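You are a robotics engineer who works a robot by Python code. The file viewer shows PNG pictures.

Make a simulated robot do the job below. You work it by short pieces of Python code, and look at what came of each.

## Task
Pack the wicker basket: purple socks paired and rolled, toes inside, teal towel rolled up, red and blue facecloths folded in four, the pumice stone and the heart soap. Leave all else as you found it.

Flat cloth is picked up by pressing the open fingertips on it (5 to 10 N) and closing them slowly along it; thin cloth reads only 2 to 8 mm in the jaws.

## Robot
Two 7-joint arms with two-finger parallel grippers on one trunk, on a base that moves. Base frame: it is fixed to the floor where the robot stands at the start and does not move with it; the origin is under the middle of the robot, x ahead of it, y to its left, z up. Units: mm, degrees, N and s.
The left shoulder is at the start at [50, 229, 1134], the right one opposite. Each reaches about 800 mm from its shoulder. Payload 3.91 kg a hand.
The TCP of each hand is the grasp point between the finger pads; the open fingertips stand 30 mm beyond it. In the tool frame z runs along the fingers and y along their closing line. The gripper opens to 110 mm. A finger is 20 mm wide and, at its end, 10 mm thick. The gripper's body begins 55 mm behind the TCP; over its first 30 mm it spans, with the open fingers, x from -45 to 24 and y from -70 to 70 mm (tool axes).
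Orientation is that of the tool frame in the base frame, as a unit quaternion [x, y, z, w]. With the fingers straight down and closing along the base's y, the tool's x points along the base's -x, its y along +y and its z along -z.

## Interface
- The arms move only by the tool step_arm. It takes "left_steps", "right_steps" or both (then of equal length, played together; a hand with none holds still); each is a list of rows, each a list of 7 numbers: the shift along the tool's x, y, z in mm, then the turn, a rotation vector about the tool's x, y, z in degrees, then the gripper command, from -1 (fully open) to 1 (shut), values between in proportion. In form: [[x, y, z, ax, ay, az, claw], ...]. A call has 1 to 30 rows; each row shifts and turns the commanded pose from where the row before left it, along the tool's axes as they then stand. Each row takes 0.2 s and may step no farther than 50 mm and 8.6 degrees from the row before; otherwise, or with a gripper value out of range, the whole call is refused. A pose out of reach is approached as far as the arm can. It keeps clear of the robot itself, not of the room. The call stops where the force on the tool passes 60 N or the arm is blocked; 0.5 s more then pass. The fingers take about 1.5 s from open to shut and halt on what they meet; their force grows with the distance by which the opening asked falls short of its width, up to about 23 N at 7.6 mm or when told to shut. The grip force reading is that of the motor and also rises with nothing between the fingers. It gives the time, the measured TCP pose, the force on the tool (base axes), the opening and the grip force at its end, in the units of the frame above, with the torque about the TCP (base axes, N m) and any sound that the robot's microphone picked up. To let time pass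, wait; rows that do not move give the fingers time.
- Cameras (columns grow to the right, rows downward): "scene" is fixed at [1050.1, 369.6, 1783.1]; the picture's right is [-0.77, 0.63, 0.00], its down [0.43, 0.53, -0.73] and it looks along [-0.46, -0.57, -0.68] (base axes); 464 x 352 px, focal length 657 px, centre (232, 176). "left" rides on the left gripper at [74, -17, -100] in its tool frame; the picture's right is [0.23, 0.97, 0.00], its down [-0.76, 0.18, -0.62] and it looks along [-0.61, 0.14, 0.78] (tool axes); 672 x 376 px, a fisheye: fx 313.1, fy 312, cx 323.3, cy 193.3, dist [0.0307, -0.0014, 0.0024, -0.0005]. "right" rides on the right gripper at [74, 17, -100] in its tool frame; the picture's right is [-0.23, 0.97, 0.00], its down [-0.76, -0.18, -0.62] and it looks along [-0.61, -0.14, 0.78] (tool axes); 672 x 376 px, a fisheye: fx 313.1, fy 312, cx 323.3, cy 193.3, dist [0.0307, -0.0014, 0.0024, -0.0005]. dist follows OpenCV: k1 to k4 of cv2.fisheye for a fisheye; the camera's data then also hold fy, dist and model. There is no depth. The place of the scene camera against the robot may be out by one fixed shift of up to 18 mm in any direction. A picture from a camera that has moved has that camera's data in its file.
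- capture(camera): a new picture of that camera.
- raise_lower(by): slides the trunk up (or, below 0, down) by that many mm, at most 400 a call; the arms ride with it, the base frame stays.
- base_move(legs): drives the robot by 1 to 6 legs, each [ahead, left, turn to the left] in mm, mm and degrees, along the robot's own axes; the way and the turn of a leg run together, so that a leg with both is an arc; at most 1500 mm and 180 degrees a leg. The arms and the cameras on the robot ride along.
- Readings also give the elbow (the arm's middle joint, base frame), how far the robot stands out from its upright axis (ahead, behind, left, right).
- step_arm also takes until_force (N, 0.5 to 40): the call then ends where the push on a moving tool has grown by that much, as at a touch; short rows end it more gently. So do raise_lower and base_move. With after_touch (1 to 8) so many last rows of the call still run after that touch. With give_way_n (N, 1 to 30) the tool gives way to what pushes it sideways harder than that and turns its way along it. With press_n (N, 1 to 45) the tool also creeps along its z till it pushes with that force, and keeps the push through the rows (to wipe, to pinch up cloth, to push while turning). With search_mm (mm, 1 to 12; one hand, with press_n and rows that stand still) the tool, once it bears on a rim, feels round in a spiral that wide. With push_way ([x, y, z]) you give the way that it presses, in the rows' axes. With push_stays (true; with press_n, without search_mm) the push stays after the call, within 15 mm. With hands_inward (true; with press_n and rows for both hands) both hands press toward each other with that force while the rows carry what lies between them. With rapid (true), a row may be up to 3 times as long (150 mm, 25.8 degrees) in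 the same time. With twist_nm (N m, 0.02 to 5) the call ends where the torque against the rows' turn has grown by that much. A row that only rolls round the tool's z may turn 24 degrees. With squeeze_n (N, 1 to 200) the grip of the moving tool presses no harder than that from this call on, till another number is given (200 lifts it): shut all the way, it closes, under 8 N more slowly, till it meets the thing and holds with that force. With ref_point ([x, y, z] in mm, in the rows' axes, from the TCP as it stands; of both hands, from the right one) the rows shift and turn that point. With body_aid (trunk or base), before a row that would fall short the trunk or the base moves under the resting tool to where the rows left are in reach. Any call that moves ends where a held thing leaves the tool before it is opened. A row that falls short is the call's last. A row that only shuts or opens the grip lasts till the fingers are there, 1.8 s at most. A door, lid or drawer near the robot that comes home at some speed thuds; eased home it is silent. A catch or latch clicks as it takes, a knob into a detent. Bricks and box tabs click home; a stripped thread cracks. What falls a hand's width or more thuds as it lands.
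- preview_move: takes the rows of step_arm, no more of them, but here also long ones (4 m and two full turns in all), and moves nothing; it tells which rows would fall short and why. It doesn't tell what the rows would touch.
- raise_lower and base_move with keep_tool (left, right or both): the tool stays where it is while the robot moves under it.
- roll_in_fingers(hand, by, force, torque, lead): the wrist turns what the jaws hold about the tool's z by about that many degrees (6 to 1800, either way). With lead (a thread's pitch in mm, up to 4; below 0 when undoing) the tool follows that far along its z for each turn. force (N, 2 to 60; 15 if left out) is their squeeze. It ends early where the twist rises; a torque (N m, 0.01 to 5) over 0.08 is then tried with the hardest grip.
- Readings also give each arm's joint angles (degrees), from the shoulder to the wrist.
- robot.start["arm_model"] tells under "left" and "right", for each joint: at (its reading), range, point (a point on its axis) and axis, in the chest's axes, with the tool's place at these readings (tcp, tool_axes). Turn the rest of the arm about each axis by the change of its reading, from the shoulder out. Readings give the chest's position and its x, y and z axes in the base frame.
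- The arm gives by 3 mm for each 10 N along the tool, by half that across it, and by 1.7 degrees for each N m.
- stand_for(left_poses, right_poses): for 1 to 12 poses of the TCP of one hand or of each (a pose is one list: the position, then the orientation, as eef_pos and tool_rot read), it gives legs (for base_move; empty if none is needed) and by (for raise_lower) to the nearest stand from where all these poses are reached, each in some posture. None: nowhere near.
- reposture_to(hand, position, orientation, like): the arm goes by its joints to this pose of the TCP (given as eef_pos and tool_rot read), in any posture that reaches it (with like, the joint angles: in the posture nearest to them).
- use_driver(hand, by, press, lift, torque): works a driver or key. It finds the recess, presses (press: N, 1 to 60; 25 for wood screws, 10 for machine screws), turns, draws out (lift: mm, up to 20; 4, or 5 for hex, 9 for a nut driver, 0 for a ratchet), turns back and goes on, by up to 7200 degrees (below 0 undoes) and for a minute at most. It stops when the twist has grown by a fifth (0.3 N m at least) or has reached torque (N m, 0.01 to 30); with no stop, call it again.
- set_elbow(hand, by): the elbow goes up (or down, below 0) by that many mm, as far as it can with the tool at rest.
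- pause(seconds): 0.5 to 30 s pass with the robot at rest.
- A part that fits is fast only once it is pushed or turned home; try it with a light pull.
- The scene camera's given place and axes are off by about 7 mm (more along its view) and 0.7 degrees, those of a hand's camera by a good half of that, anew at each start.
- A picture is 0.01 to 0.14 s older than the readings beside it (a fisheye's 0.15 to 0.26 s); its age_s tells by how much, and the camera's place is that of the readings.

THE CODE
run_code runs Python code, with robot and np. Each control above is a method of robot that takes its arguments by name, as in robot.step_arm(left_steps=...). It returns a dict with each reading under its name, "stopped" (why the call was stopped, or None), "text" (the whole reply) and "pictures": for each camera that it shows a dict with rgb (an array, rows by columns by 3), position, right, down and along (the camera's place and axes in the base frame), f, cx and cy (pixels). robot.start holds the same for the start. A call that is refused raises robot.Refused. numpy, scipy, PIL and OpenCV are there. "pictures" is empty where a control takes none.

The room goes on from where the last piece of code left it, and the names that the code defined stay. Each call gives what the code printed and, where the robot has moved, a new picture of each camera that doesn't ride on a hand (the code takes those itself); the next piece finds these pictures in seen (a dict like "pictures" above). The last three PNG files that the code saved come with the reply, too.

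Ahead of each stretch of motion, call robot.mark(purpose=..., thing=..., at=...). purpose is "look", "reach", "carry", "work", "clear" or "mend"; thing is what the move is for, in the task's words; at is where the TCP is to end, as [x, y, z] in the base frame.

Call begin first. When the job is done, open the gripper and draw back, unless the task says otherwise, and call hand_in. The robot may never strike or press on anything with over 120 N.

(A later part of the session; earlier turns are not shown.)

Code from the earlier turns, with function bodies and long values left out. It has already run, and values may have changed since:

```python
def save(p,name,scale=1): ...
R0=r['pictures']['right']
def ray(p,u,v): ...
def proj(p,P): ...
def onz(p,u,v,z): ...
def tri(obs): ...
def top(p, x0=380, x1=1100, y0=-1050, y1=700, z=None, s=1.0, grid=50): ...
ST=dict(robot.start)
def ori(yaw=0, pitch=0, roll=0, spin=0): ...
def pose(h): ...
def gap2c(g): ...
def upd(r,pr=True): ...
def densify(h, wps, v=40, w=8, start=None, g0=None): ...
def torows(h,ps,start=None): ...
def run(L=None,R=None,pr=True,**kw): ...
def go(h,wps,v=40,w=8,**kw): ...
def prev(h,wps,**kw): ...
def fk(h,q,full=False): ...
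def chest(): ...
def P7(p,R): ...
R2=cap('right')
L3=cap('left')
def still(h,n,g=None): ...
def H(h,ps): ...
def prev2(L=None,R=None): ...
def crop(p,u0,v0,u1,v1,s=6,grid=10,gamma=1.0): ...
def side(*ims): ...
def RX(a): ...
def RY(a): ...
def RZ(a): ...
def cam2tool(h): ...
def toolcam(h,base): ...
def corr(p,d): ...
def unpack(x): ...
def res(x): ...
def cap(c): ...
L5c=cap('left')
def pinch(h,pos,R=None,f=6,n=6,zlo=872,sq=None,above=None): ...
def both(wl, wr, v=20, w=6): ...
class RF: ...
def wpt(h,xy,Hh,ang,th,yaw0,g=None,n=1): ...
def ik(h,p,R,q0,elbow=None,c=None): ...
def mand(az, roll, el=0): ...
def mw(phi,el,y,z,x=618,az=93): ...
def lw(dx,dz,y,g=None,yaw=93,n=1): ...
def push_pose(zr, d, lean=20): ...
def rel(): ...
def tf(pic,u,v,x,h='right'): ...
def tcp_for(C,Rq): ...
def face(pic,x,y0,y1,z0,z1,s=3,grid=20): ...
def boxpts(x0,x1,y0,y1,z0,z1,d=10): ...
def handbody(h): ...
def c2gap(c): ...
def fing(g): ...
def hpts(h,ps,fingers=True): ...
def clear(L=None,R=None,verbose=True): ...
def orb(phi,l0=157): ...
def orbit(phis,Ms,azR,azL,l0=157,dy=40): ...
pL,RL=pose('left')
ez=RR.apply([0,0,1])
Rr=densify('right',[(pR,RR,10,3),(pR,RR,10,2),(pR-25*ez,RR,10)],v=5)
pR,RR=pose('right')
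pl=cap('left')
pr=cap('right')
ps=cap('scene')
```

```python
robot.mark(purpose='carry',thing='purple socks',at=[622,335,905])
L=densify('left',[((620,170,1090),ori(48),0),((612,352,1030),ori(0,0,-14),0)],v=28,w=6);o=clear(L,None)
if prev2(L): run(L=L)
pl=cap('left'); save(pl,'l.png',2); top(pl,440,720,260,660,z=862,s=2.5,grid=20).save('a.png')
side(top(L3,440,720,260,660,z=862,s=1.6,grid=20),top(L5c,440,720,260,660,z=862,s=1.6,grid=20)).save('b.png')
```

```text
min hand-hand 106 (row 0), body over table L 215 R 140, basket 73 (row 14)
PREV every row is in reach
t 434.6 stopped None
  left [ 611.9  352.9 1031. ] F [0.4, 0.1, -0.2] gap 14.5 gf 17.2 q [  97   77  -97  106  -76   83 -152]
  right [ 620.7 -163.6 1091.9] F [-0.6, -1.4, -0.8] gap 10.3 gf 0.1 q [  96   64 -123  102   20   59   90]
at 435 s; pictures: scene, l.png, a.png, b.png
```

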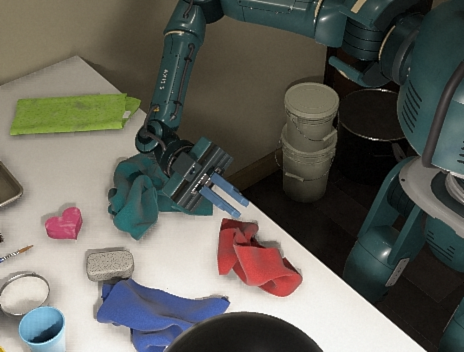

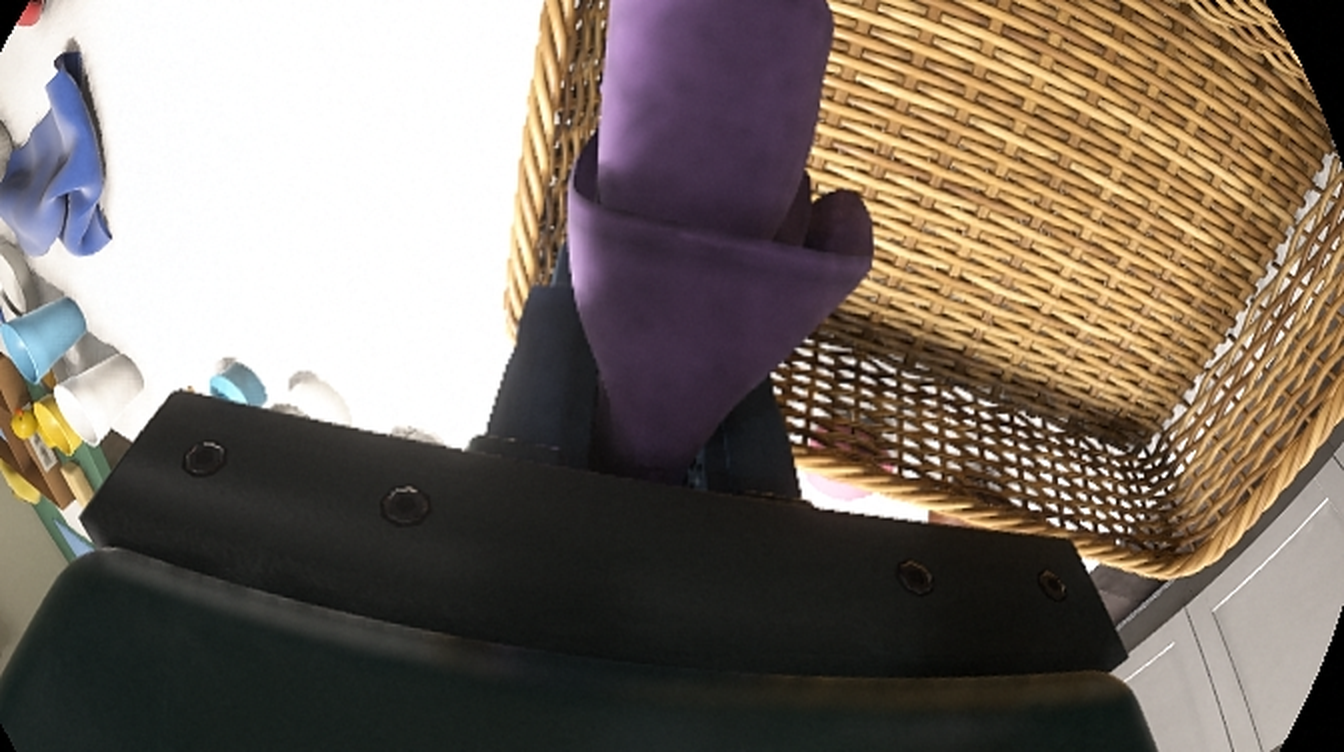

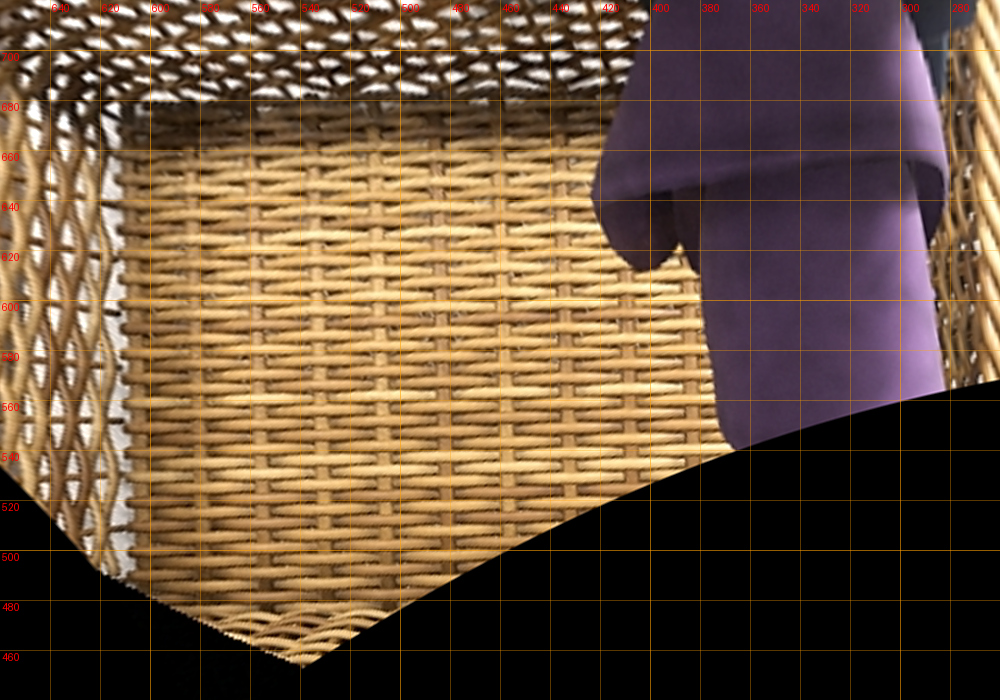

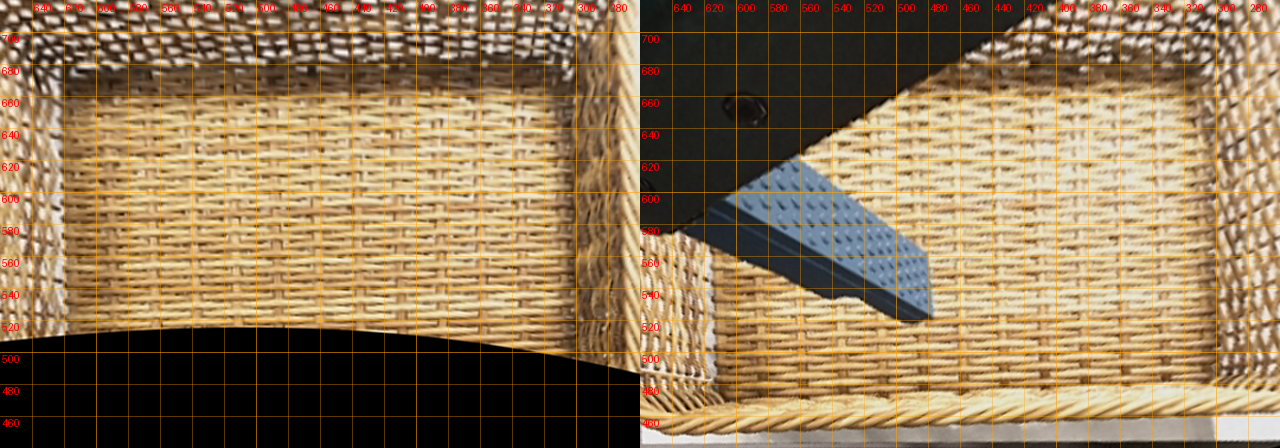

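```python
fl=RF('left',(626,328),90,0)
w=[fl.wp(2,80,22),fl.wp(-3,38,26),fl.wp(3,22,28)]
L=densify('left',w,v=14,w=5);o=clear(L,None)
if prev2(L): run(L=L,until_force=4)
print(fl.now())
pl=cap('left'); save(pl,'l.png',2)
```

```text
min hand-hand 423 (row 3), body over table L 64 R 140, basket 14 (row 11)
PREV every row is in reach
t 443.4 stopped None
  left [625.4 345.5 899.5] F [0.2, 0.3, -0.3] gap 14.5 gf 17.1 q [  83   72 -106   92  -64   59 -172]
  right [ 620.6 -163.7 1092.2] F [-0.7, -1.4, -0.8] gap 10.3 gf 0.0 q [  97   64 -123  102   20   59   90]
[ 3.8 22.3 27.2  0.5]
at 443 s; pictures: scene, l.png
```

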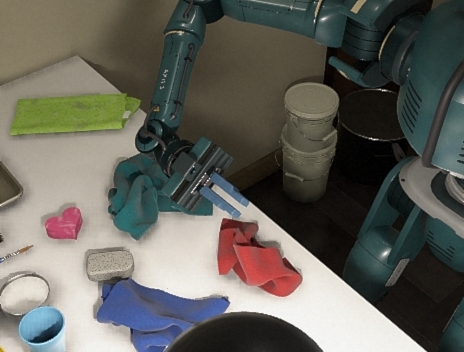

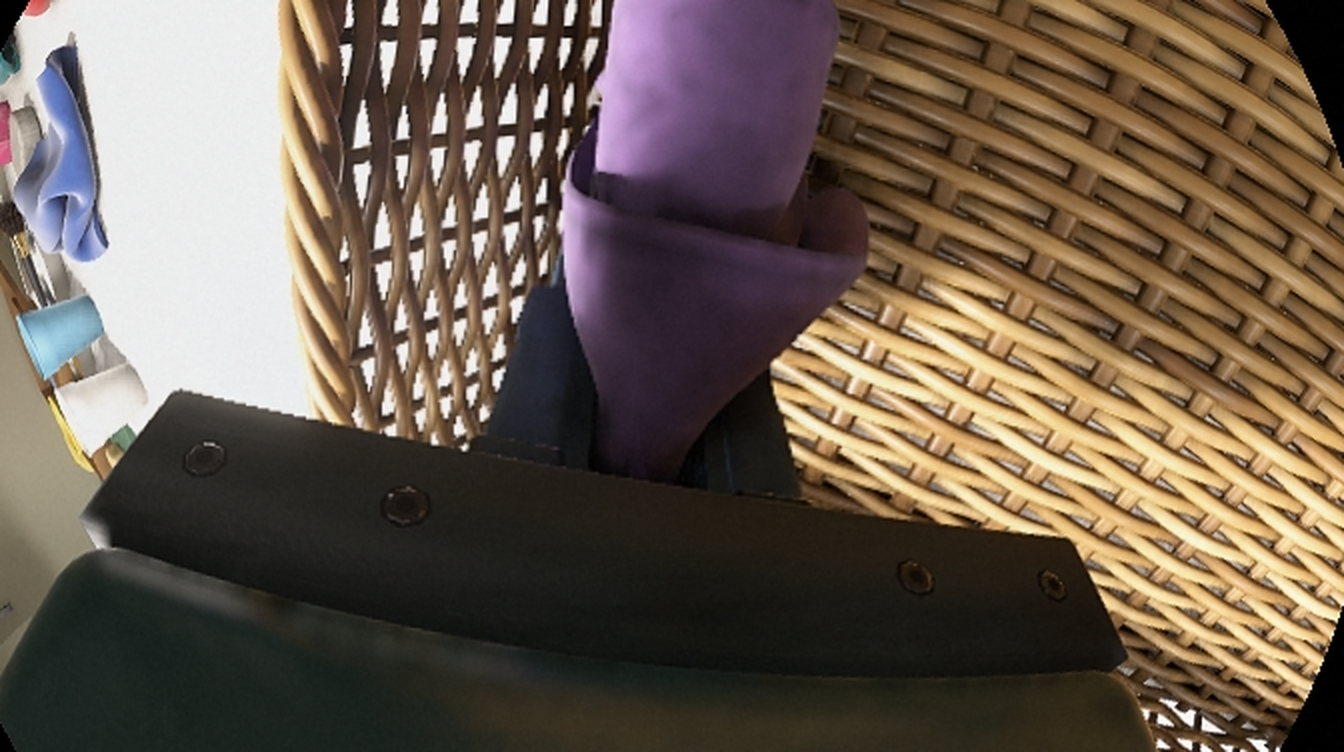

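```python
w=[fl.wp(24,19,26,0,3),fl.wp(26,20,26,22,2),fl.wp(60,40,23,80,7),fl.wp(70,125,10,80)]
L=densify('left',w,v=16,w=5);o=clear(L,None)
robot.mark(purpose='clear',thing='purple socks',at=list(L[-1][0].round()))
if prev2(L): run(L=L)
pl=cap('left'); save(pl,'l.png',2); top(pl,500,720,260,480,z=880,s=4,grid=20).save('a.png')
```

```text
min hand-hand 450 (row 0), body over table L 64 R 141, basket 14 (row 7)
PREV every row is in reach
t 447.5 stopped None
  left [ 626.9  404.6 1005.7] F [0.2, 0.3, -0.5] gap 80.3 gf 0.2 q [  59   74  -56   97  -88   92 -159]
  right [ 620.6 -163.6 1092.1] F [-0.5, -1.6, -0.6] gap 10.3 gf 0.1 q [  96   64 -123  102   20   59   90]
at 448 s; pictures: scene, l.png, a.png
```

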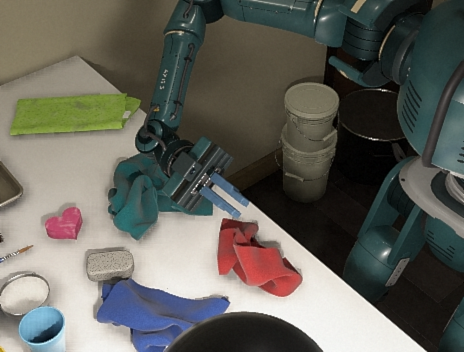

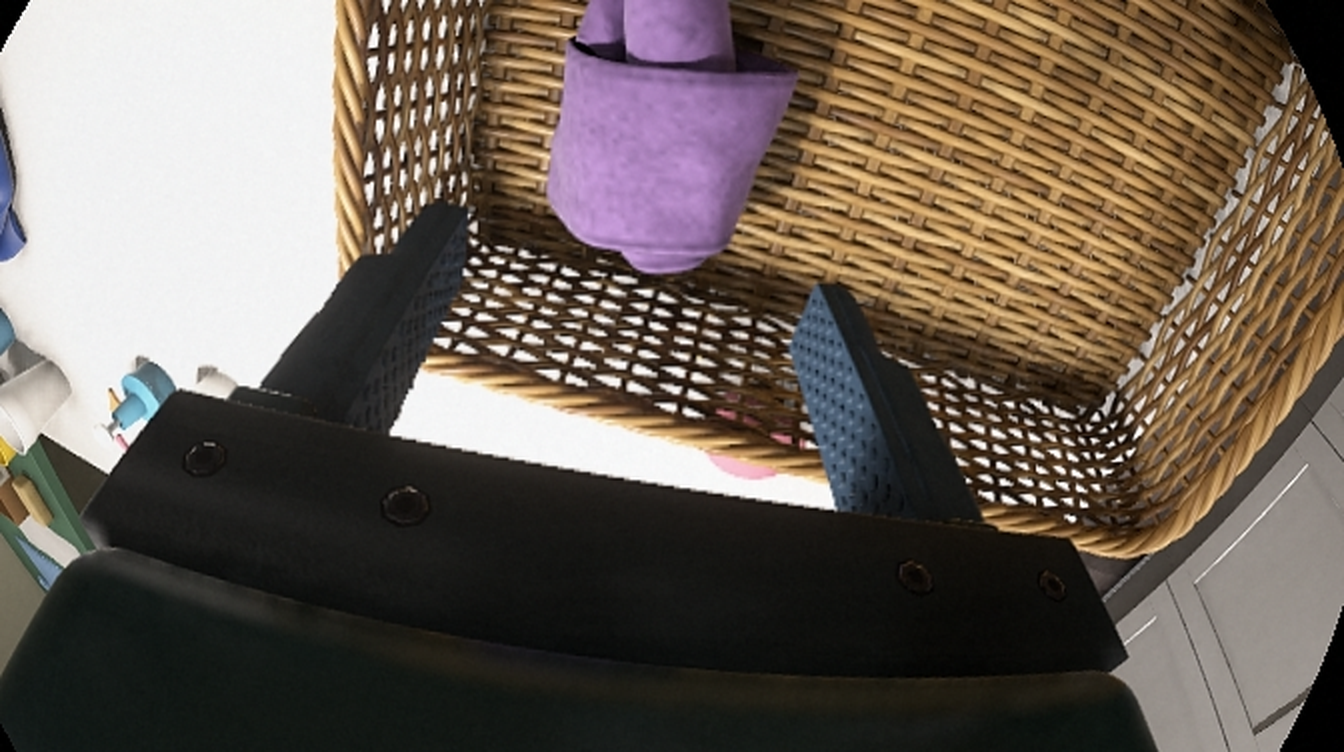

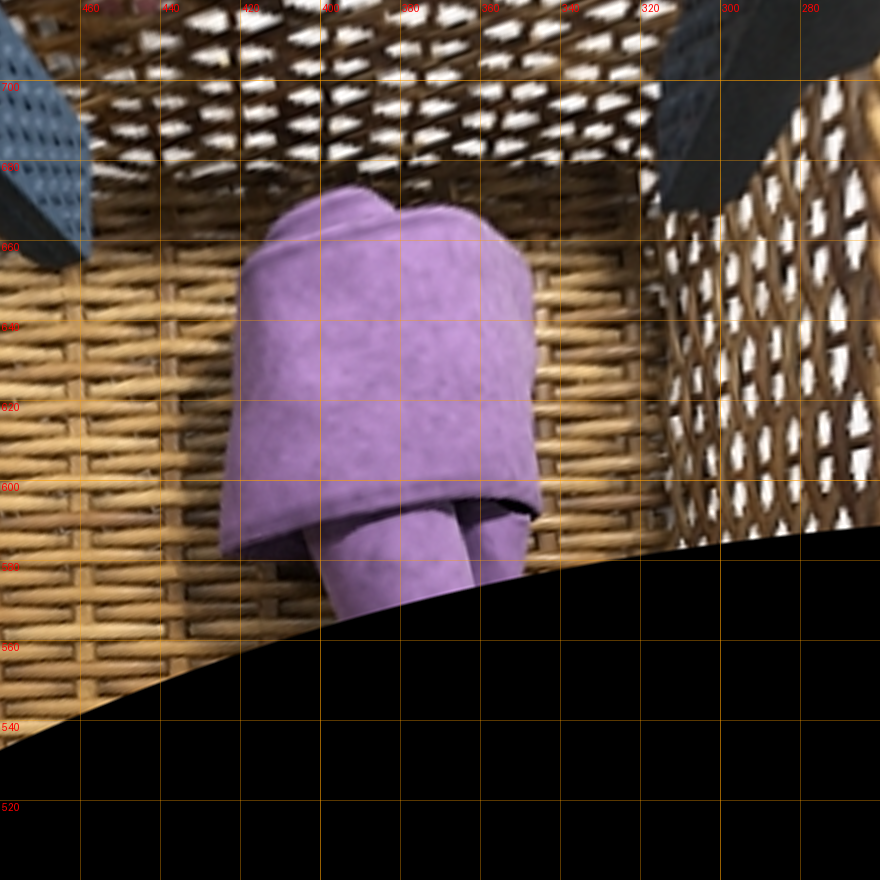

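```python
pl_s0=pl
robot.mark(purpose='look',thing='purple socks',at=[530,375,1030])
L=densify('left',[((530,375,1030),ori(8,30,0),100)],v=25,w=6);o=clear(L,None)
if o[:,3].min()>15 and prev2(L): run(L=L)
pl=cap('left'); save(pl,'l.png',2)
ps=cap('scene')
for nm,(u,v),z in (('white bucket foot',(305,200),0),('white top',(312,97),500),('black top',(375,110),300),('black foot',(370,172),0)): print(nm,onz(ps,u,v,z).round())
print({k:v for k,v in ST.items() if 'stand' in k or 'base' in k or 'chest' in k})
```

```text
min hand-hand 437 (row 5), body over table L 201 R 141, basket 63 (row 4)
PREV every row is in reach
t 449.2 stopped None
  left [ 529.8  374.7 1029. ] F [0.2, 0.3, -0.3] gap 100.3 gf 0.0 q [  52  107  -62  144 -116   57 -123]
  right [ 620.5 -163.6 1092.1] F [0.1, -1.7, -0.6] gap 10.3 gf 0.2 q [  96   64 -123  102   20   59   90]
white bucket foot [-276. -815.    0.]
white top [-253. -808.  500.]
black top [-577. -785.  300.]
black foot [-584. -761.    0.]
{'stands out': [480.0, 300.0, 600.0, 570.0], 'chest position': [197.7, 0.1, 1209.2], 'chest axes': [[1.0, -0.0018, 0.0], [0.0018, 1.0, 0.0], [0.0, 0.0, 1.0]]}
at 449 s; pictures: scene, l.png
```

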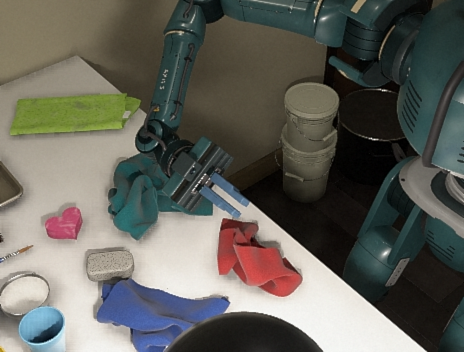

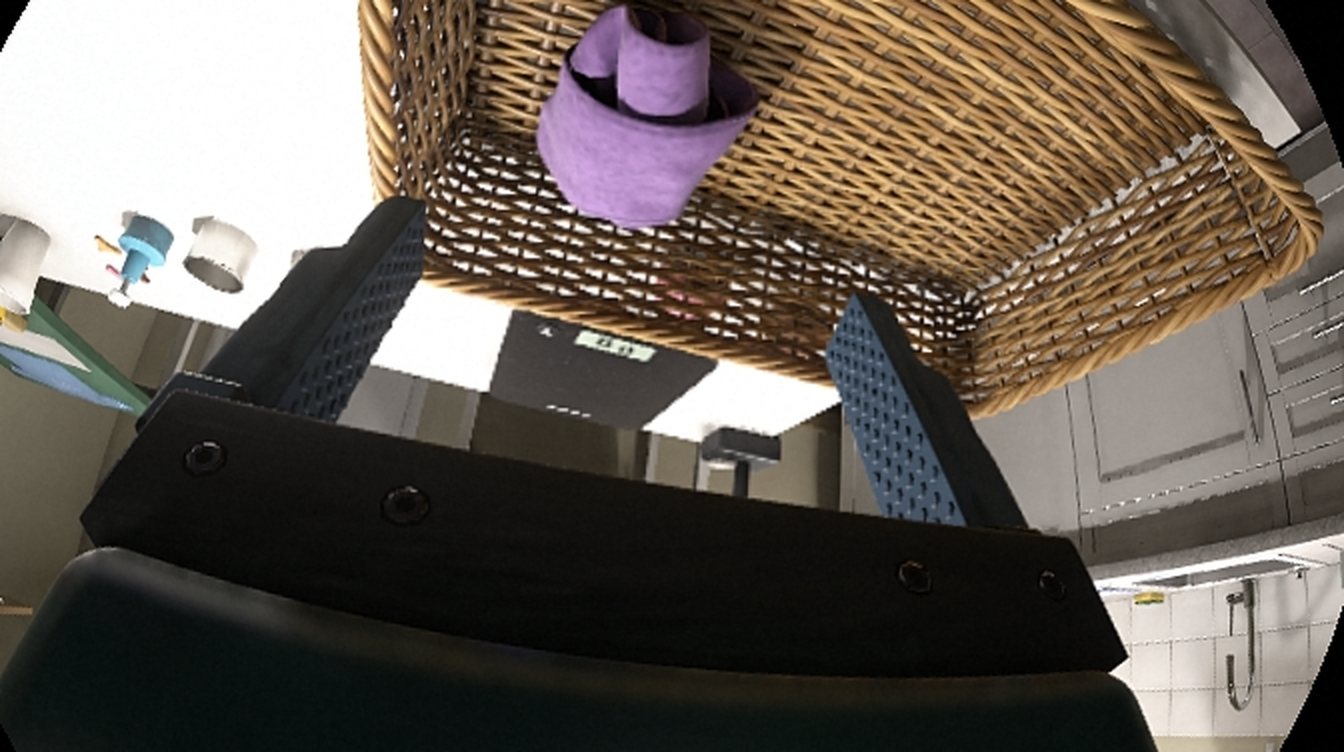

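```python
crop(pl,255,0,395,125,8,10,0.55).rotate(180).save('a.png')
print(tri([(pl,379,47),(pl_s0,398,36)]),tri([(pl,283,28),(pl_s0,284,19)]),tri([(pl,335,62),(pl_s0,340,34)]))
print(onz(pl,320,3,880).round(),onz(pl,320,3,862).round())
```

```text
(array([583. , 423.4, 874.9]), [1.5, 1.5]) (array([591.2, 345. , 882.2]), [0.8, 0.8]) (array([588.5, 389. , 904.8]), [0.0, 0.0])
[560. 364. 880.] [572. 365. 862.]
at 449 s; pictures: a.png
```

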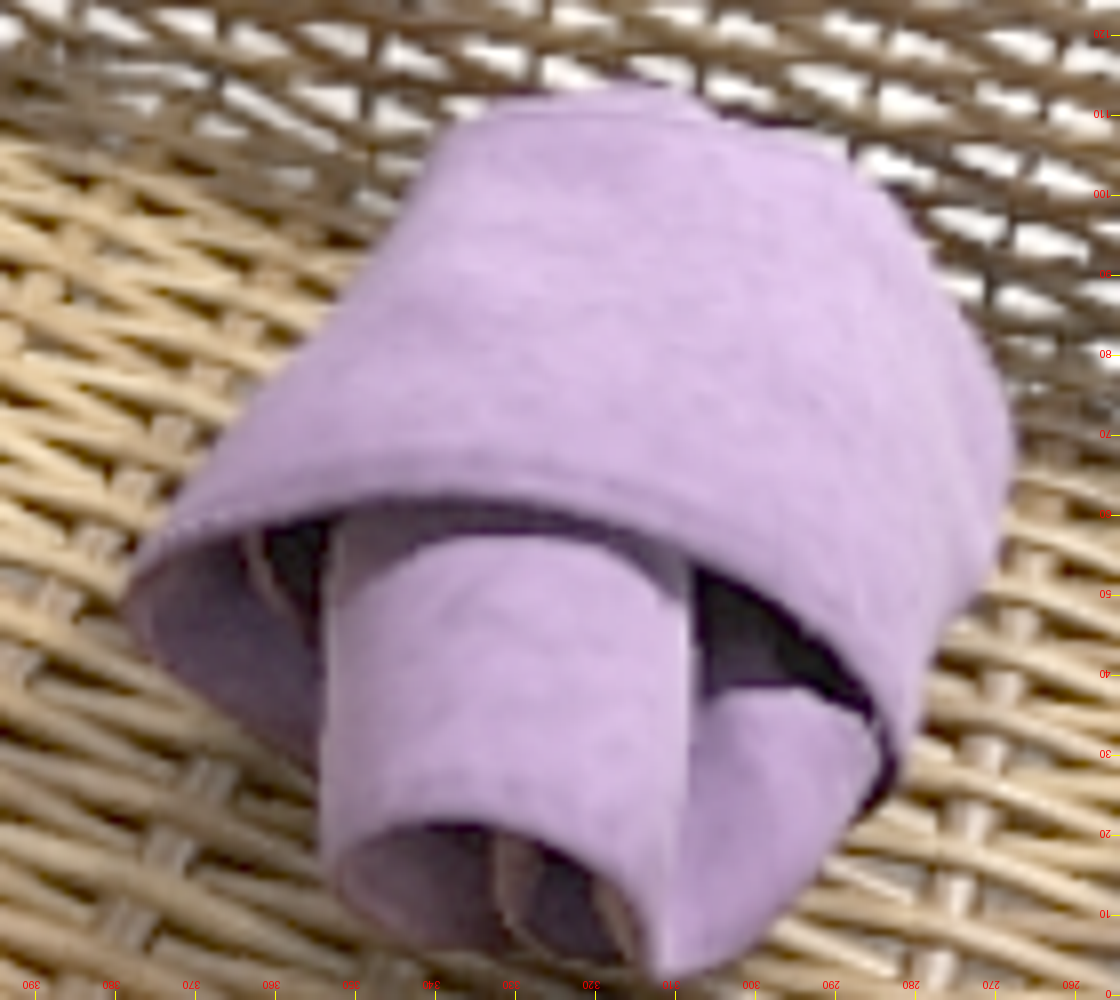

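```python
side(top(ps,400,800,-640,-280,z=858,s=2.2,grid=20),crop(ps,95,130,225,250,6,10,0.7)).save('a.png')
side(top(R2,400,800,-640,-280,z=858,s=1.8,grid=20),top(R0,400,800,-640,-280,z=858,s=1.8,grid=20)).save('b.png')
print(robot.start['text'][:1500])
```

```text
t: 0.0
left_eef_pos: [417.6, -19.5, 1097.6]
left_tool_rot: [-0.001, 1.0, 0.001, 0.002]
left_force: [0.0, 0.0, 0.0]
left_ft_torque: [0.0, 0.0, 0.0]
left_finger_gap: 109.9
left_grip_force: 0.0
left_joint angles: [116.1, 10.6, -94.3, 87.3, -64.7, 92.0, -103.7]
left_elbow: [328.0, 267.1, 1269.0]
right_eef_pos: [320.6, -375.2, 1067.7]
right_tool_rot: [0.0, 1.0, 0.003, -0.004]
right_force: [0.0, 0.0, 0.0]
right_ft_torque: [0.0, 0.0, 0.0]
right_finger_gap: 109.9
right_grip_force: 0.1
right_joint angles: [153.5, 84.1, -131.1, 121.6, -72.9, 106.0, -142.4]
right_elbow: [82.9, -536.1, 1170.1]
trunk travel left (down, up): [-354.0, 149.0]
robot x, y, heading: [1.0, -1.0, -0.1]
stands out: [460.0, 300.0, 320.0, 600.0]
chest position: [-0.0, 0.2, 1134.0]
chest axes: [[1.0, 0.0, 0.0], [0.0, 1.0, 0.0], [0.0, 0.0, 1.0]]
at 449 s; pictures: a.png, b.png
```

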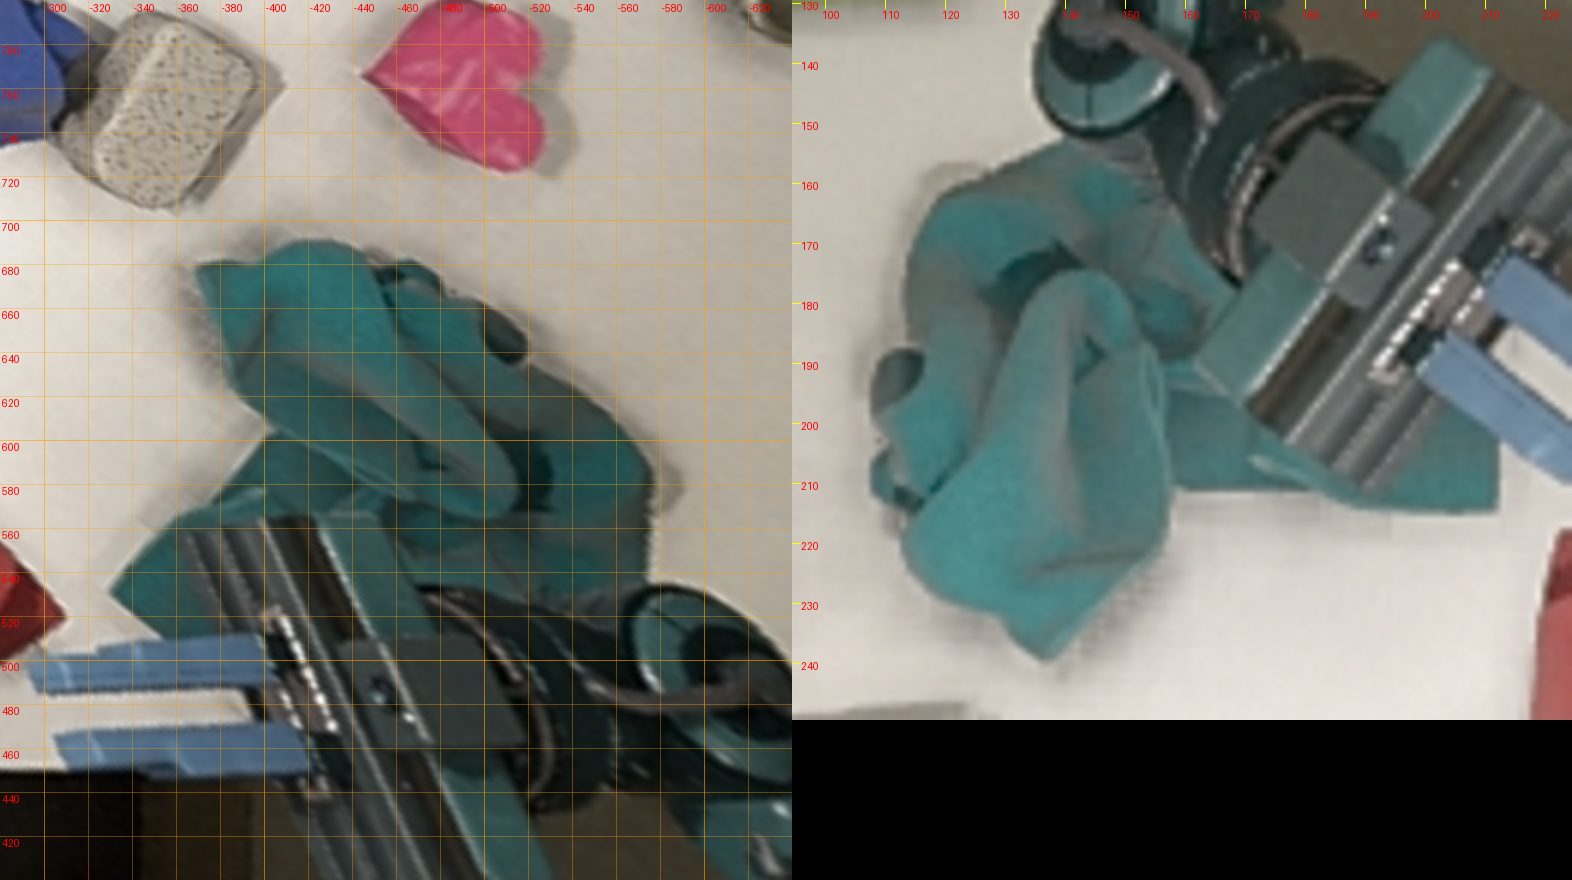

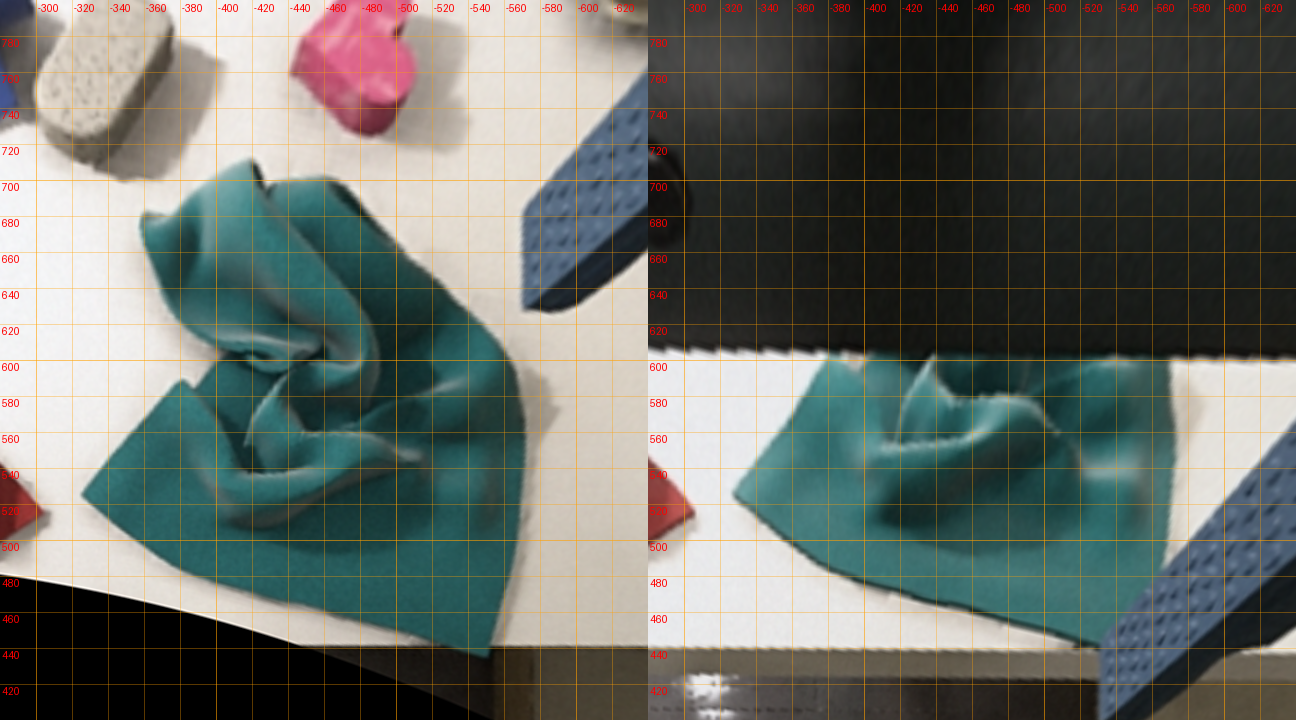

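```python
sh=np.array([30,320,0.])
RLg=ori(56,-18);RRg=ori(-103,-18)
tl=np.array([545,-372,965.]);tr=np.array([492,-520,965.])
def tcp(T,R_): return np.array(T,float)-30*R_.apply([0,0,1])
L=densify('left',[((560,200,1060),ori(35,5,0),60),(tcp(tl+sh,RLg),RLg,38)],v=30,w=7)
Rr=densify('right',[((580,-230,1090),mand(85,110,-35),20),(tcp(tr+sh,RRg),RRg,38)],v=30,w=8.3)
n=max(len(L),len(Rr));print(len(L),len(Rr))
L=densify('left',[((560,200,1060),ori(35,5,0),60,n//2),(tcp(tl+sh,RLg),RLg,38,n-n//2)],v=30,w=7)
o=clear(L,Rr);print(o[:,0].round());prev2(L,Rr)
```

```text
15 27
min hand-hand 26 (row 26), body over table L 181 R 140, basket 62 (row 0)
[428. 418. 407. 395. 385. 375. 365. 354. 344. 334. 325. 316. 306. 291.
 271. 253. 236. 221. 203. 178. 157. 140. 130.  99.  66.  43.  26.]
PREV every row is in reach
at 449 s; pictures: scene
```

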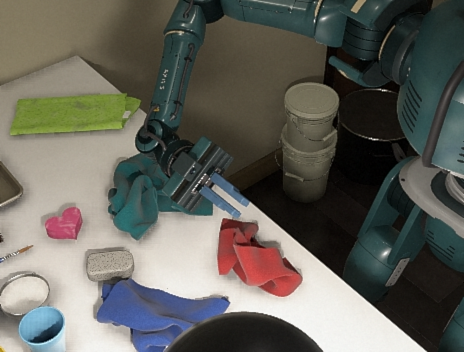

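```python
robot.mark(purpose='reach',thing='teal towel',at=list(tcp(tl,RLg).round()))
run(L=L,R=Rr)
r=robot.base_move(legs=[[-30,-320,0]]);upd(r)
print({k:v for k,v in ST.items() if 'stand' in k or 'robot' in k or 'chest' in k})
pl=cap('left'); pr=cap('right'); ps=cap('scene')
save(pl,'l.png',2); save(pr,'r.png',2); side(top(pl,400,720,-620,-280,z=856,s=2.2,grid=20),top(pr,400,720,-620,-280,z=858,s=2.2,grid=20)).save('a.png')
```

```text
t 455.1 stopped None
  left [580.1 -44.4 992.7] F [0.0, 0.4, -0.2] gap 38.2 gf 0.1 q [ 71  15 -75  98 -94  89 -44]
  right [ 520.3 -208.3  994.3] F [0.0, 0.0, 0.6] gap 36.8 gf 0.0 q [ 109   72 -119  136  -89   61  -15]
t 458.4 stopped None
  left [ 549.5 -359.4  992.7] F [0.2, 0.2, -0.4] gap 38.2 gf 0.0 q [ 71  15 -75  98 -94  89 -44]
  right [ 488.3 -523.9  994.3] F [0.4, 0.1, 0.2] gap 36.8 gf 0.0 q [ 109   72 -119  136  -89   61  -15]
{'robot x, y, heading': [165.0, -311.7, -0.4], 'stands out': [460.0, 300.0, 350.0, 580.0], 'chest position': [167.0, -313.8, 1208.8], 'chest axes': [[1.0, -0.006, 0.0003], [0.006, 1.0, 0.0], [-0.0003, 0.0, 1.0]]}
at 458 s; pictures: scene, l.png, r.png, a.png
```

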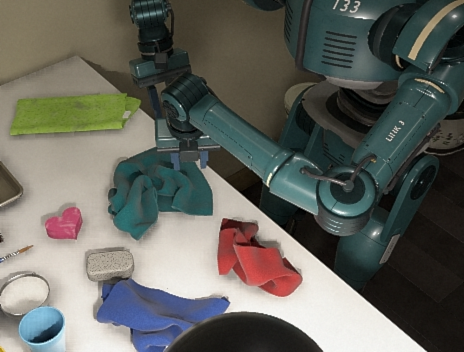

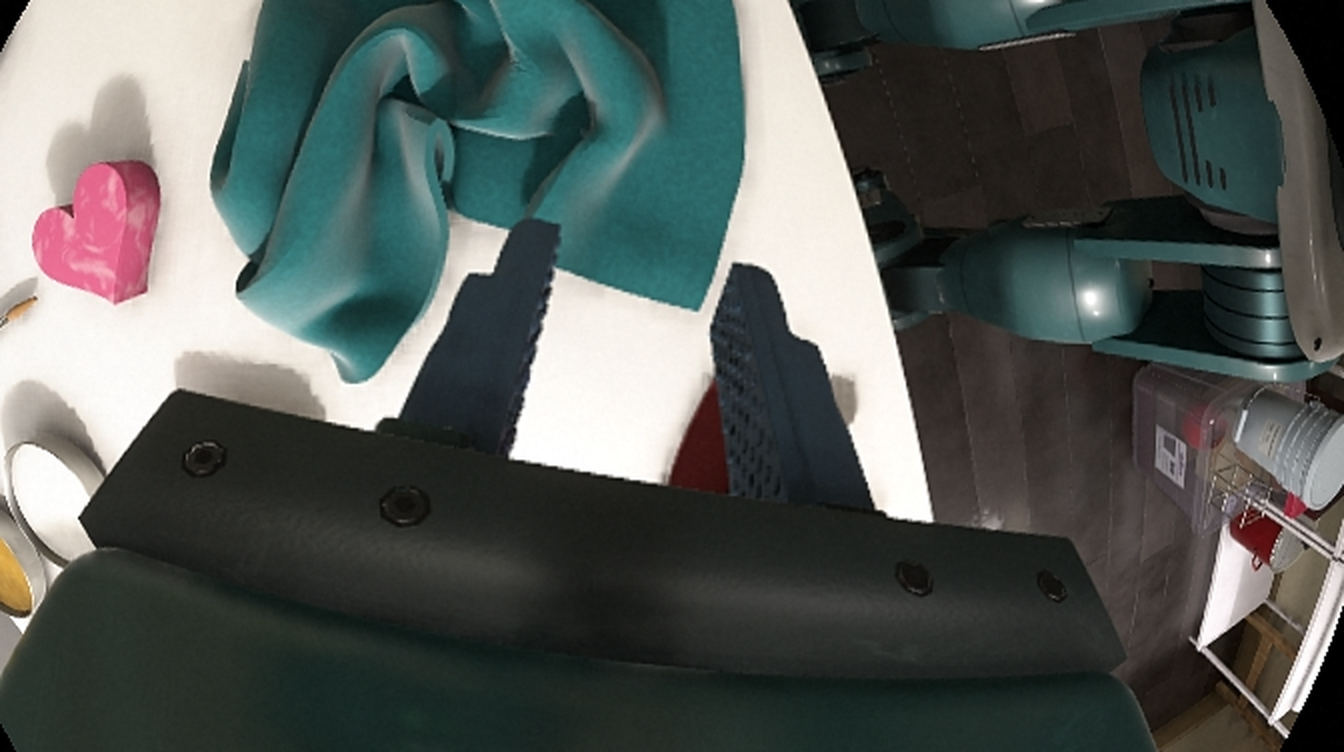

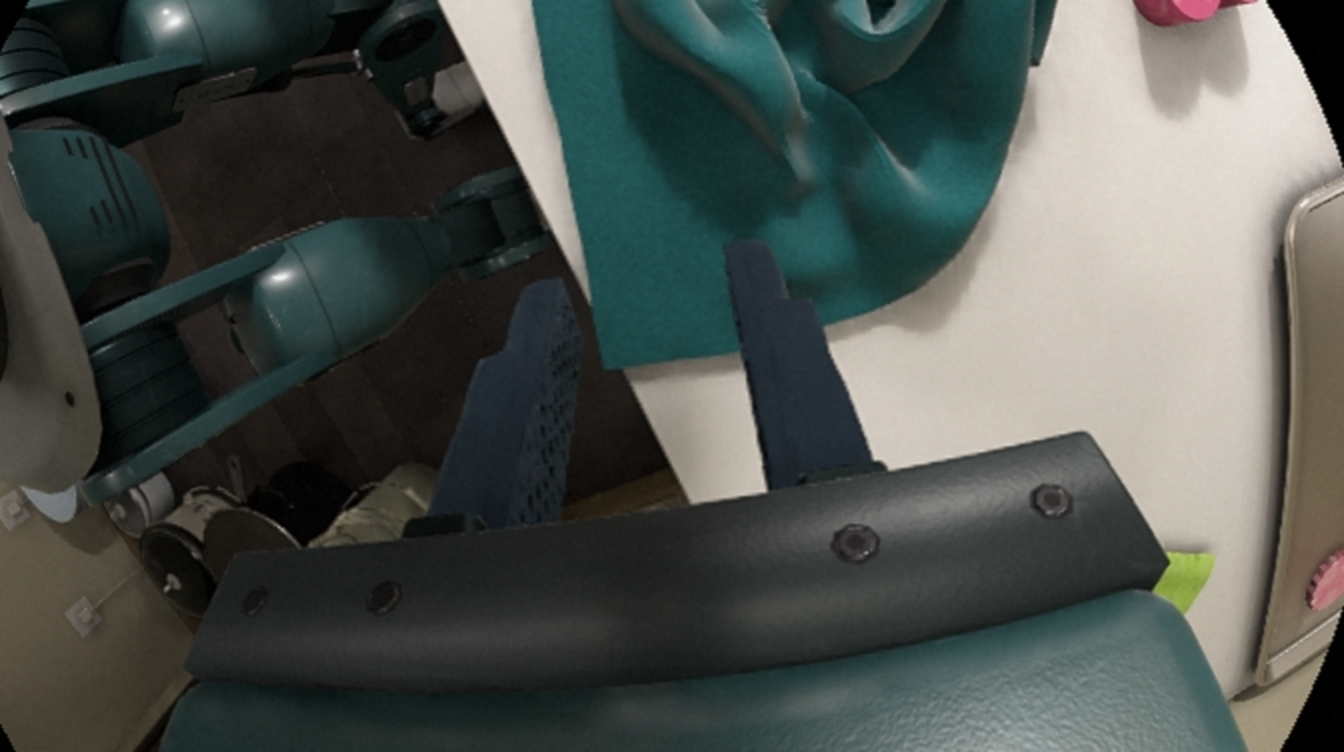

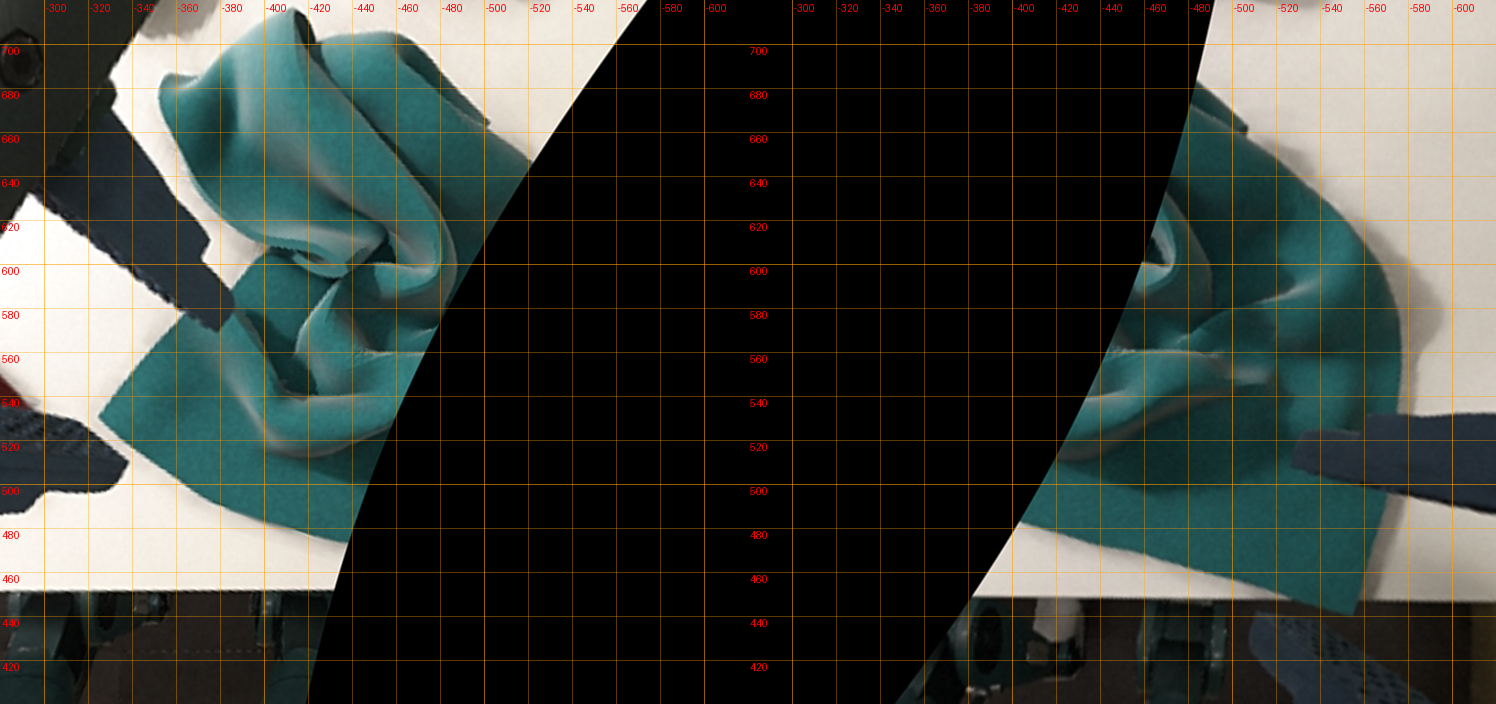

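```python
def u2(a): return np.array([np.cos(np.radians(a)),np.sin(np.radians(a)),0])
C1=np.array([531,-325,0.]);C2=np.array([441,-555,0.])
RLg=ori(52,-16);RRg=ori(-105,-16)
TL=C1+26*u2(-39)+32*u2(-129);TR=C2+55*u2(-15)+33*u2(75)
wl=[(tcp(TL+[0,0,885],RLg),RLg,36),(tcp(TL+[0,0,859],RLg),RLg,36,3)]
wr=[(tcp(TR+[0,0,891],RRg),RRg,38),(tcp(TR+[0,0,865],RRg),RRg,38,3)]
L,Rr=both(wl,wr,v=22);o=clear(L,Rr)
RL2=ori(68,-16);TL2=TL+np.array([-36,12,0])
L2=densify('left',[(tcp(TL+[0,0,856],RLg),RLg,36,3),(tcp(TL2+[0,0,856],RL2),RL2,36,6)],start=L[-1][:2],g0=L[-1][2]);o2=clear(L2,[Rr[-1]])
if min(o[:,0].min(),o2[:,0].min())>10 and prev2(L+L2,Rr):
    run(L=L,R=Rr)
    pL,RL=pose('left');pR,RR=pose('right')
    Ls=still('left',3)+densify('left',[(pL+tcp(TL2,RL2)-tcp(TL,RLg),RL2,36,8)])
    Rs=still('right',4)+still('right',6,0)+[(pR,RR,1.)]
    robot.mark(purpose='work',thing='teal towel',at=list(Ls[-1][0].round()))
    run(L=Ls,R=Rs,press_n=5,squeeze_n=200)
    pl=cap('left'); pr=cap('right'); ps=cap('scene')
    save(pl,'l.png',2); save(pr,'r.png',2); side(top(pl,400,720,-620,-280,z=856,s=2.2,grid=20),top(ps,400,720,-620,-280,z=858,s=2.2,grid=20)).save('a.png')
```

```text
min hand-hand 27 (row 0), body over table L 77 R 77, basket 543 (row 6)
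min hand-hand 31 (row 0), body over table L 74 R 77, basket 535 (row 8)
PREV every row is in reach
t 460.2 stopped None
  left [ 536.1 -360.2  888. ] F [0.4, 0.3, 0.6] gap 35.2 gf 0.0 q [  63   15  -84   95 -104   81  -50]
  right [ 501.  -545.3  893.3] F [0.1, -0.2, 0.3] gap 36.8 gf 0.1 q [  95   68 -125  127 -104   50  -15]
t 462.9 stopped None
  left [ 497.2 -348.4  885.7] F [1.7, 0.1, 4.4] gap 35.4 gf 1.0 q [  59   20  -84  108 -112   79  -26]
  right [ 501.3 -543.   887.6] F [0.2, -0.2, 5.0] gap 6.9 gf 4.1 q [  93   67 -125  127 -105   49  -14]
at 463 s; pictures: scene, l.png, r.png, a.png
```

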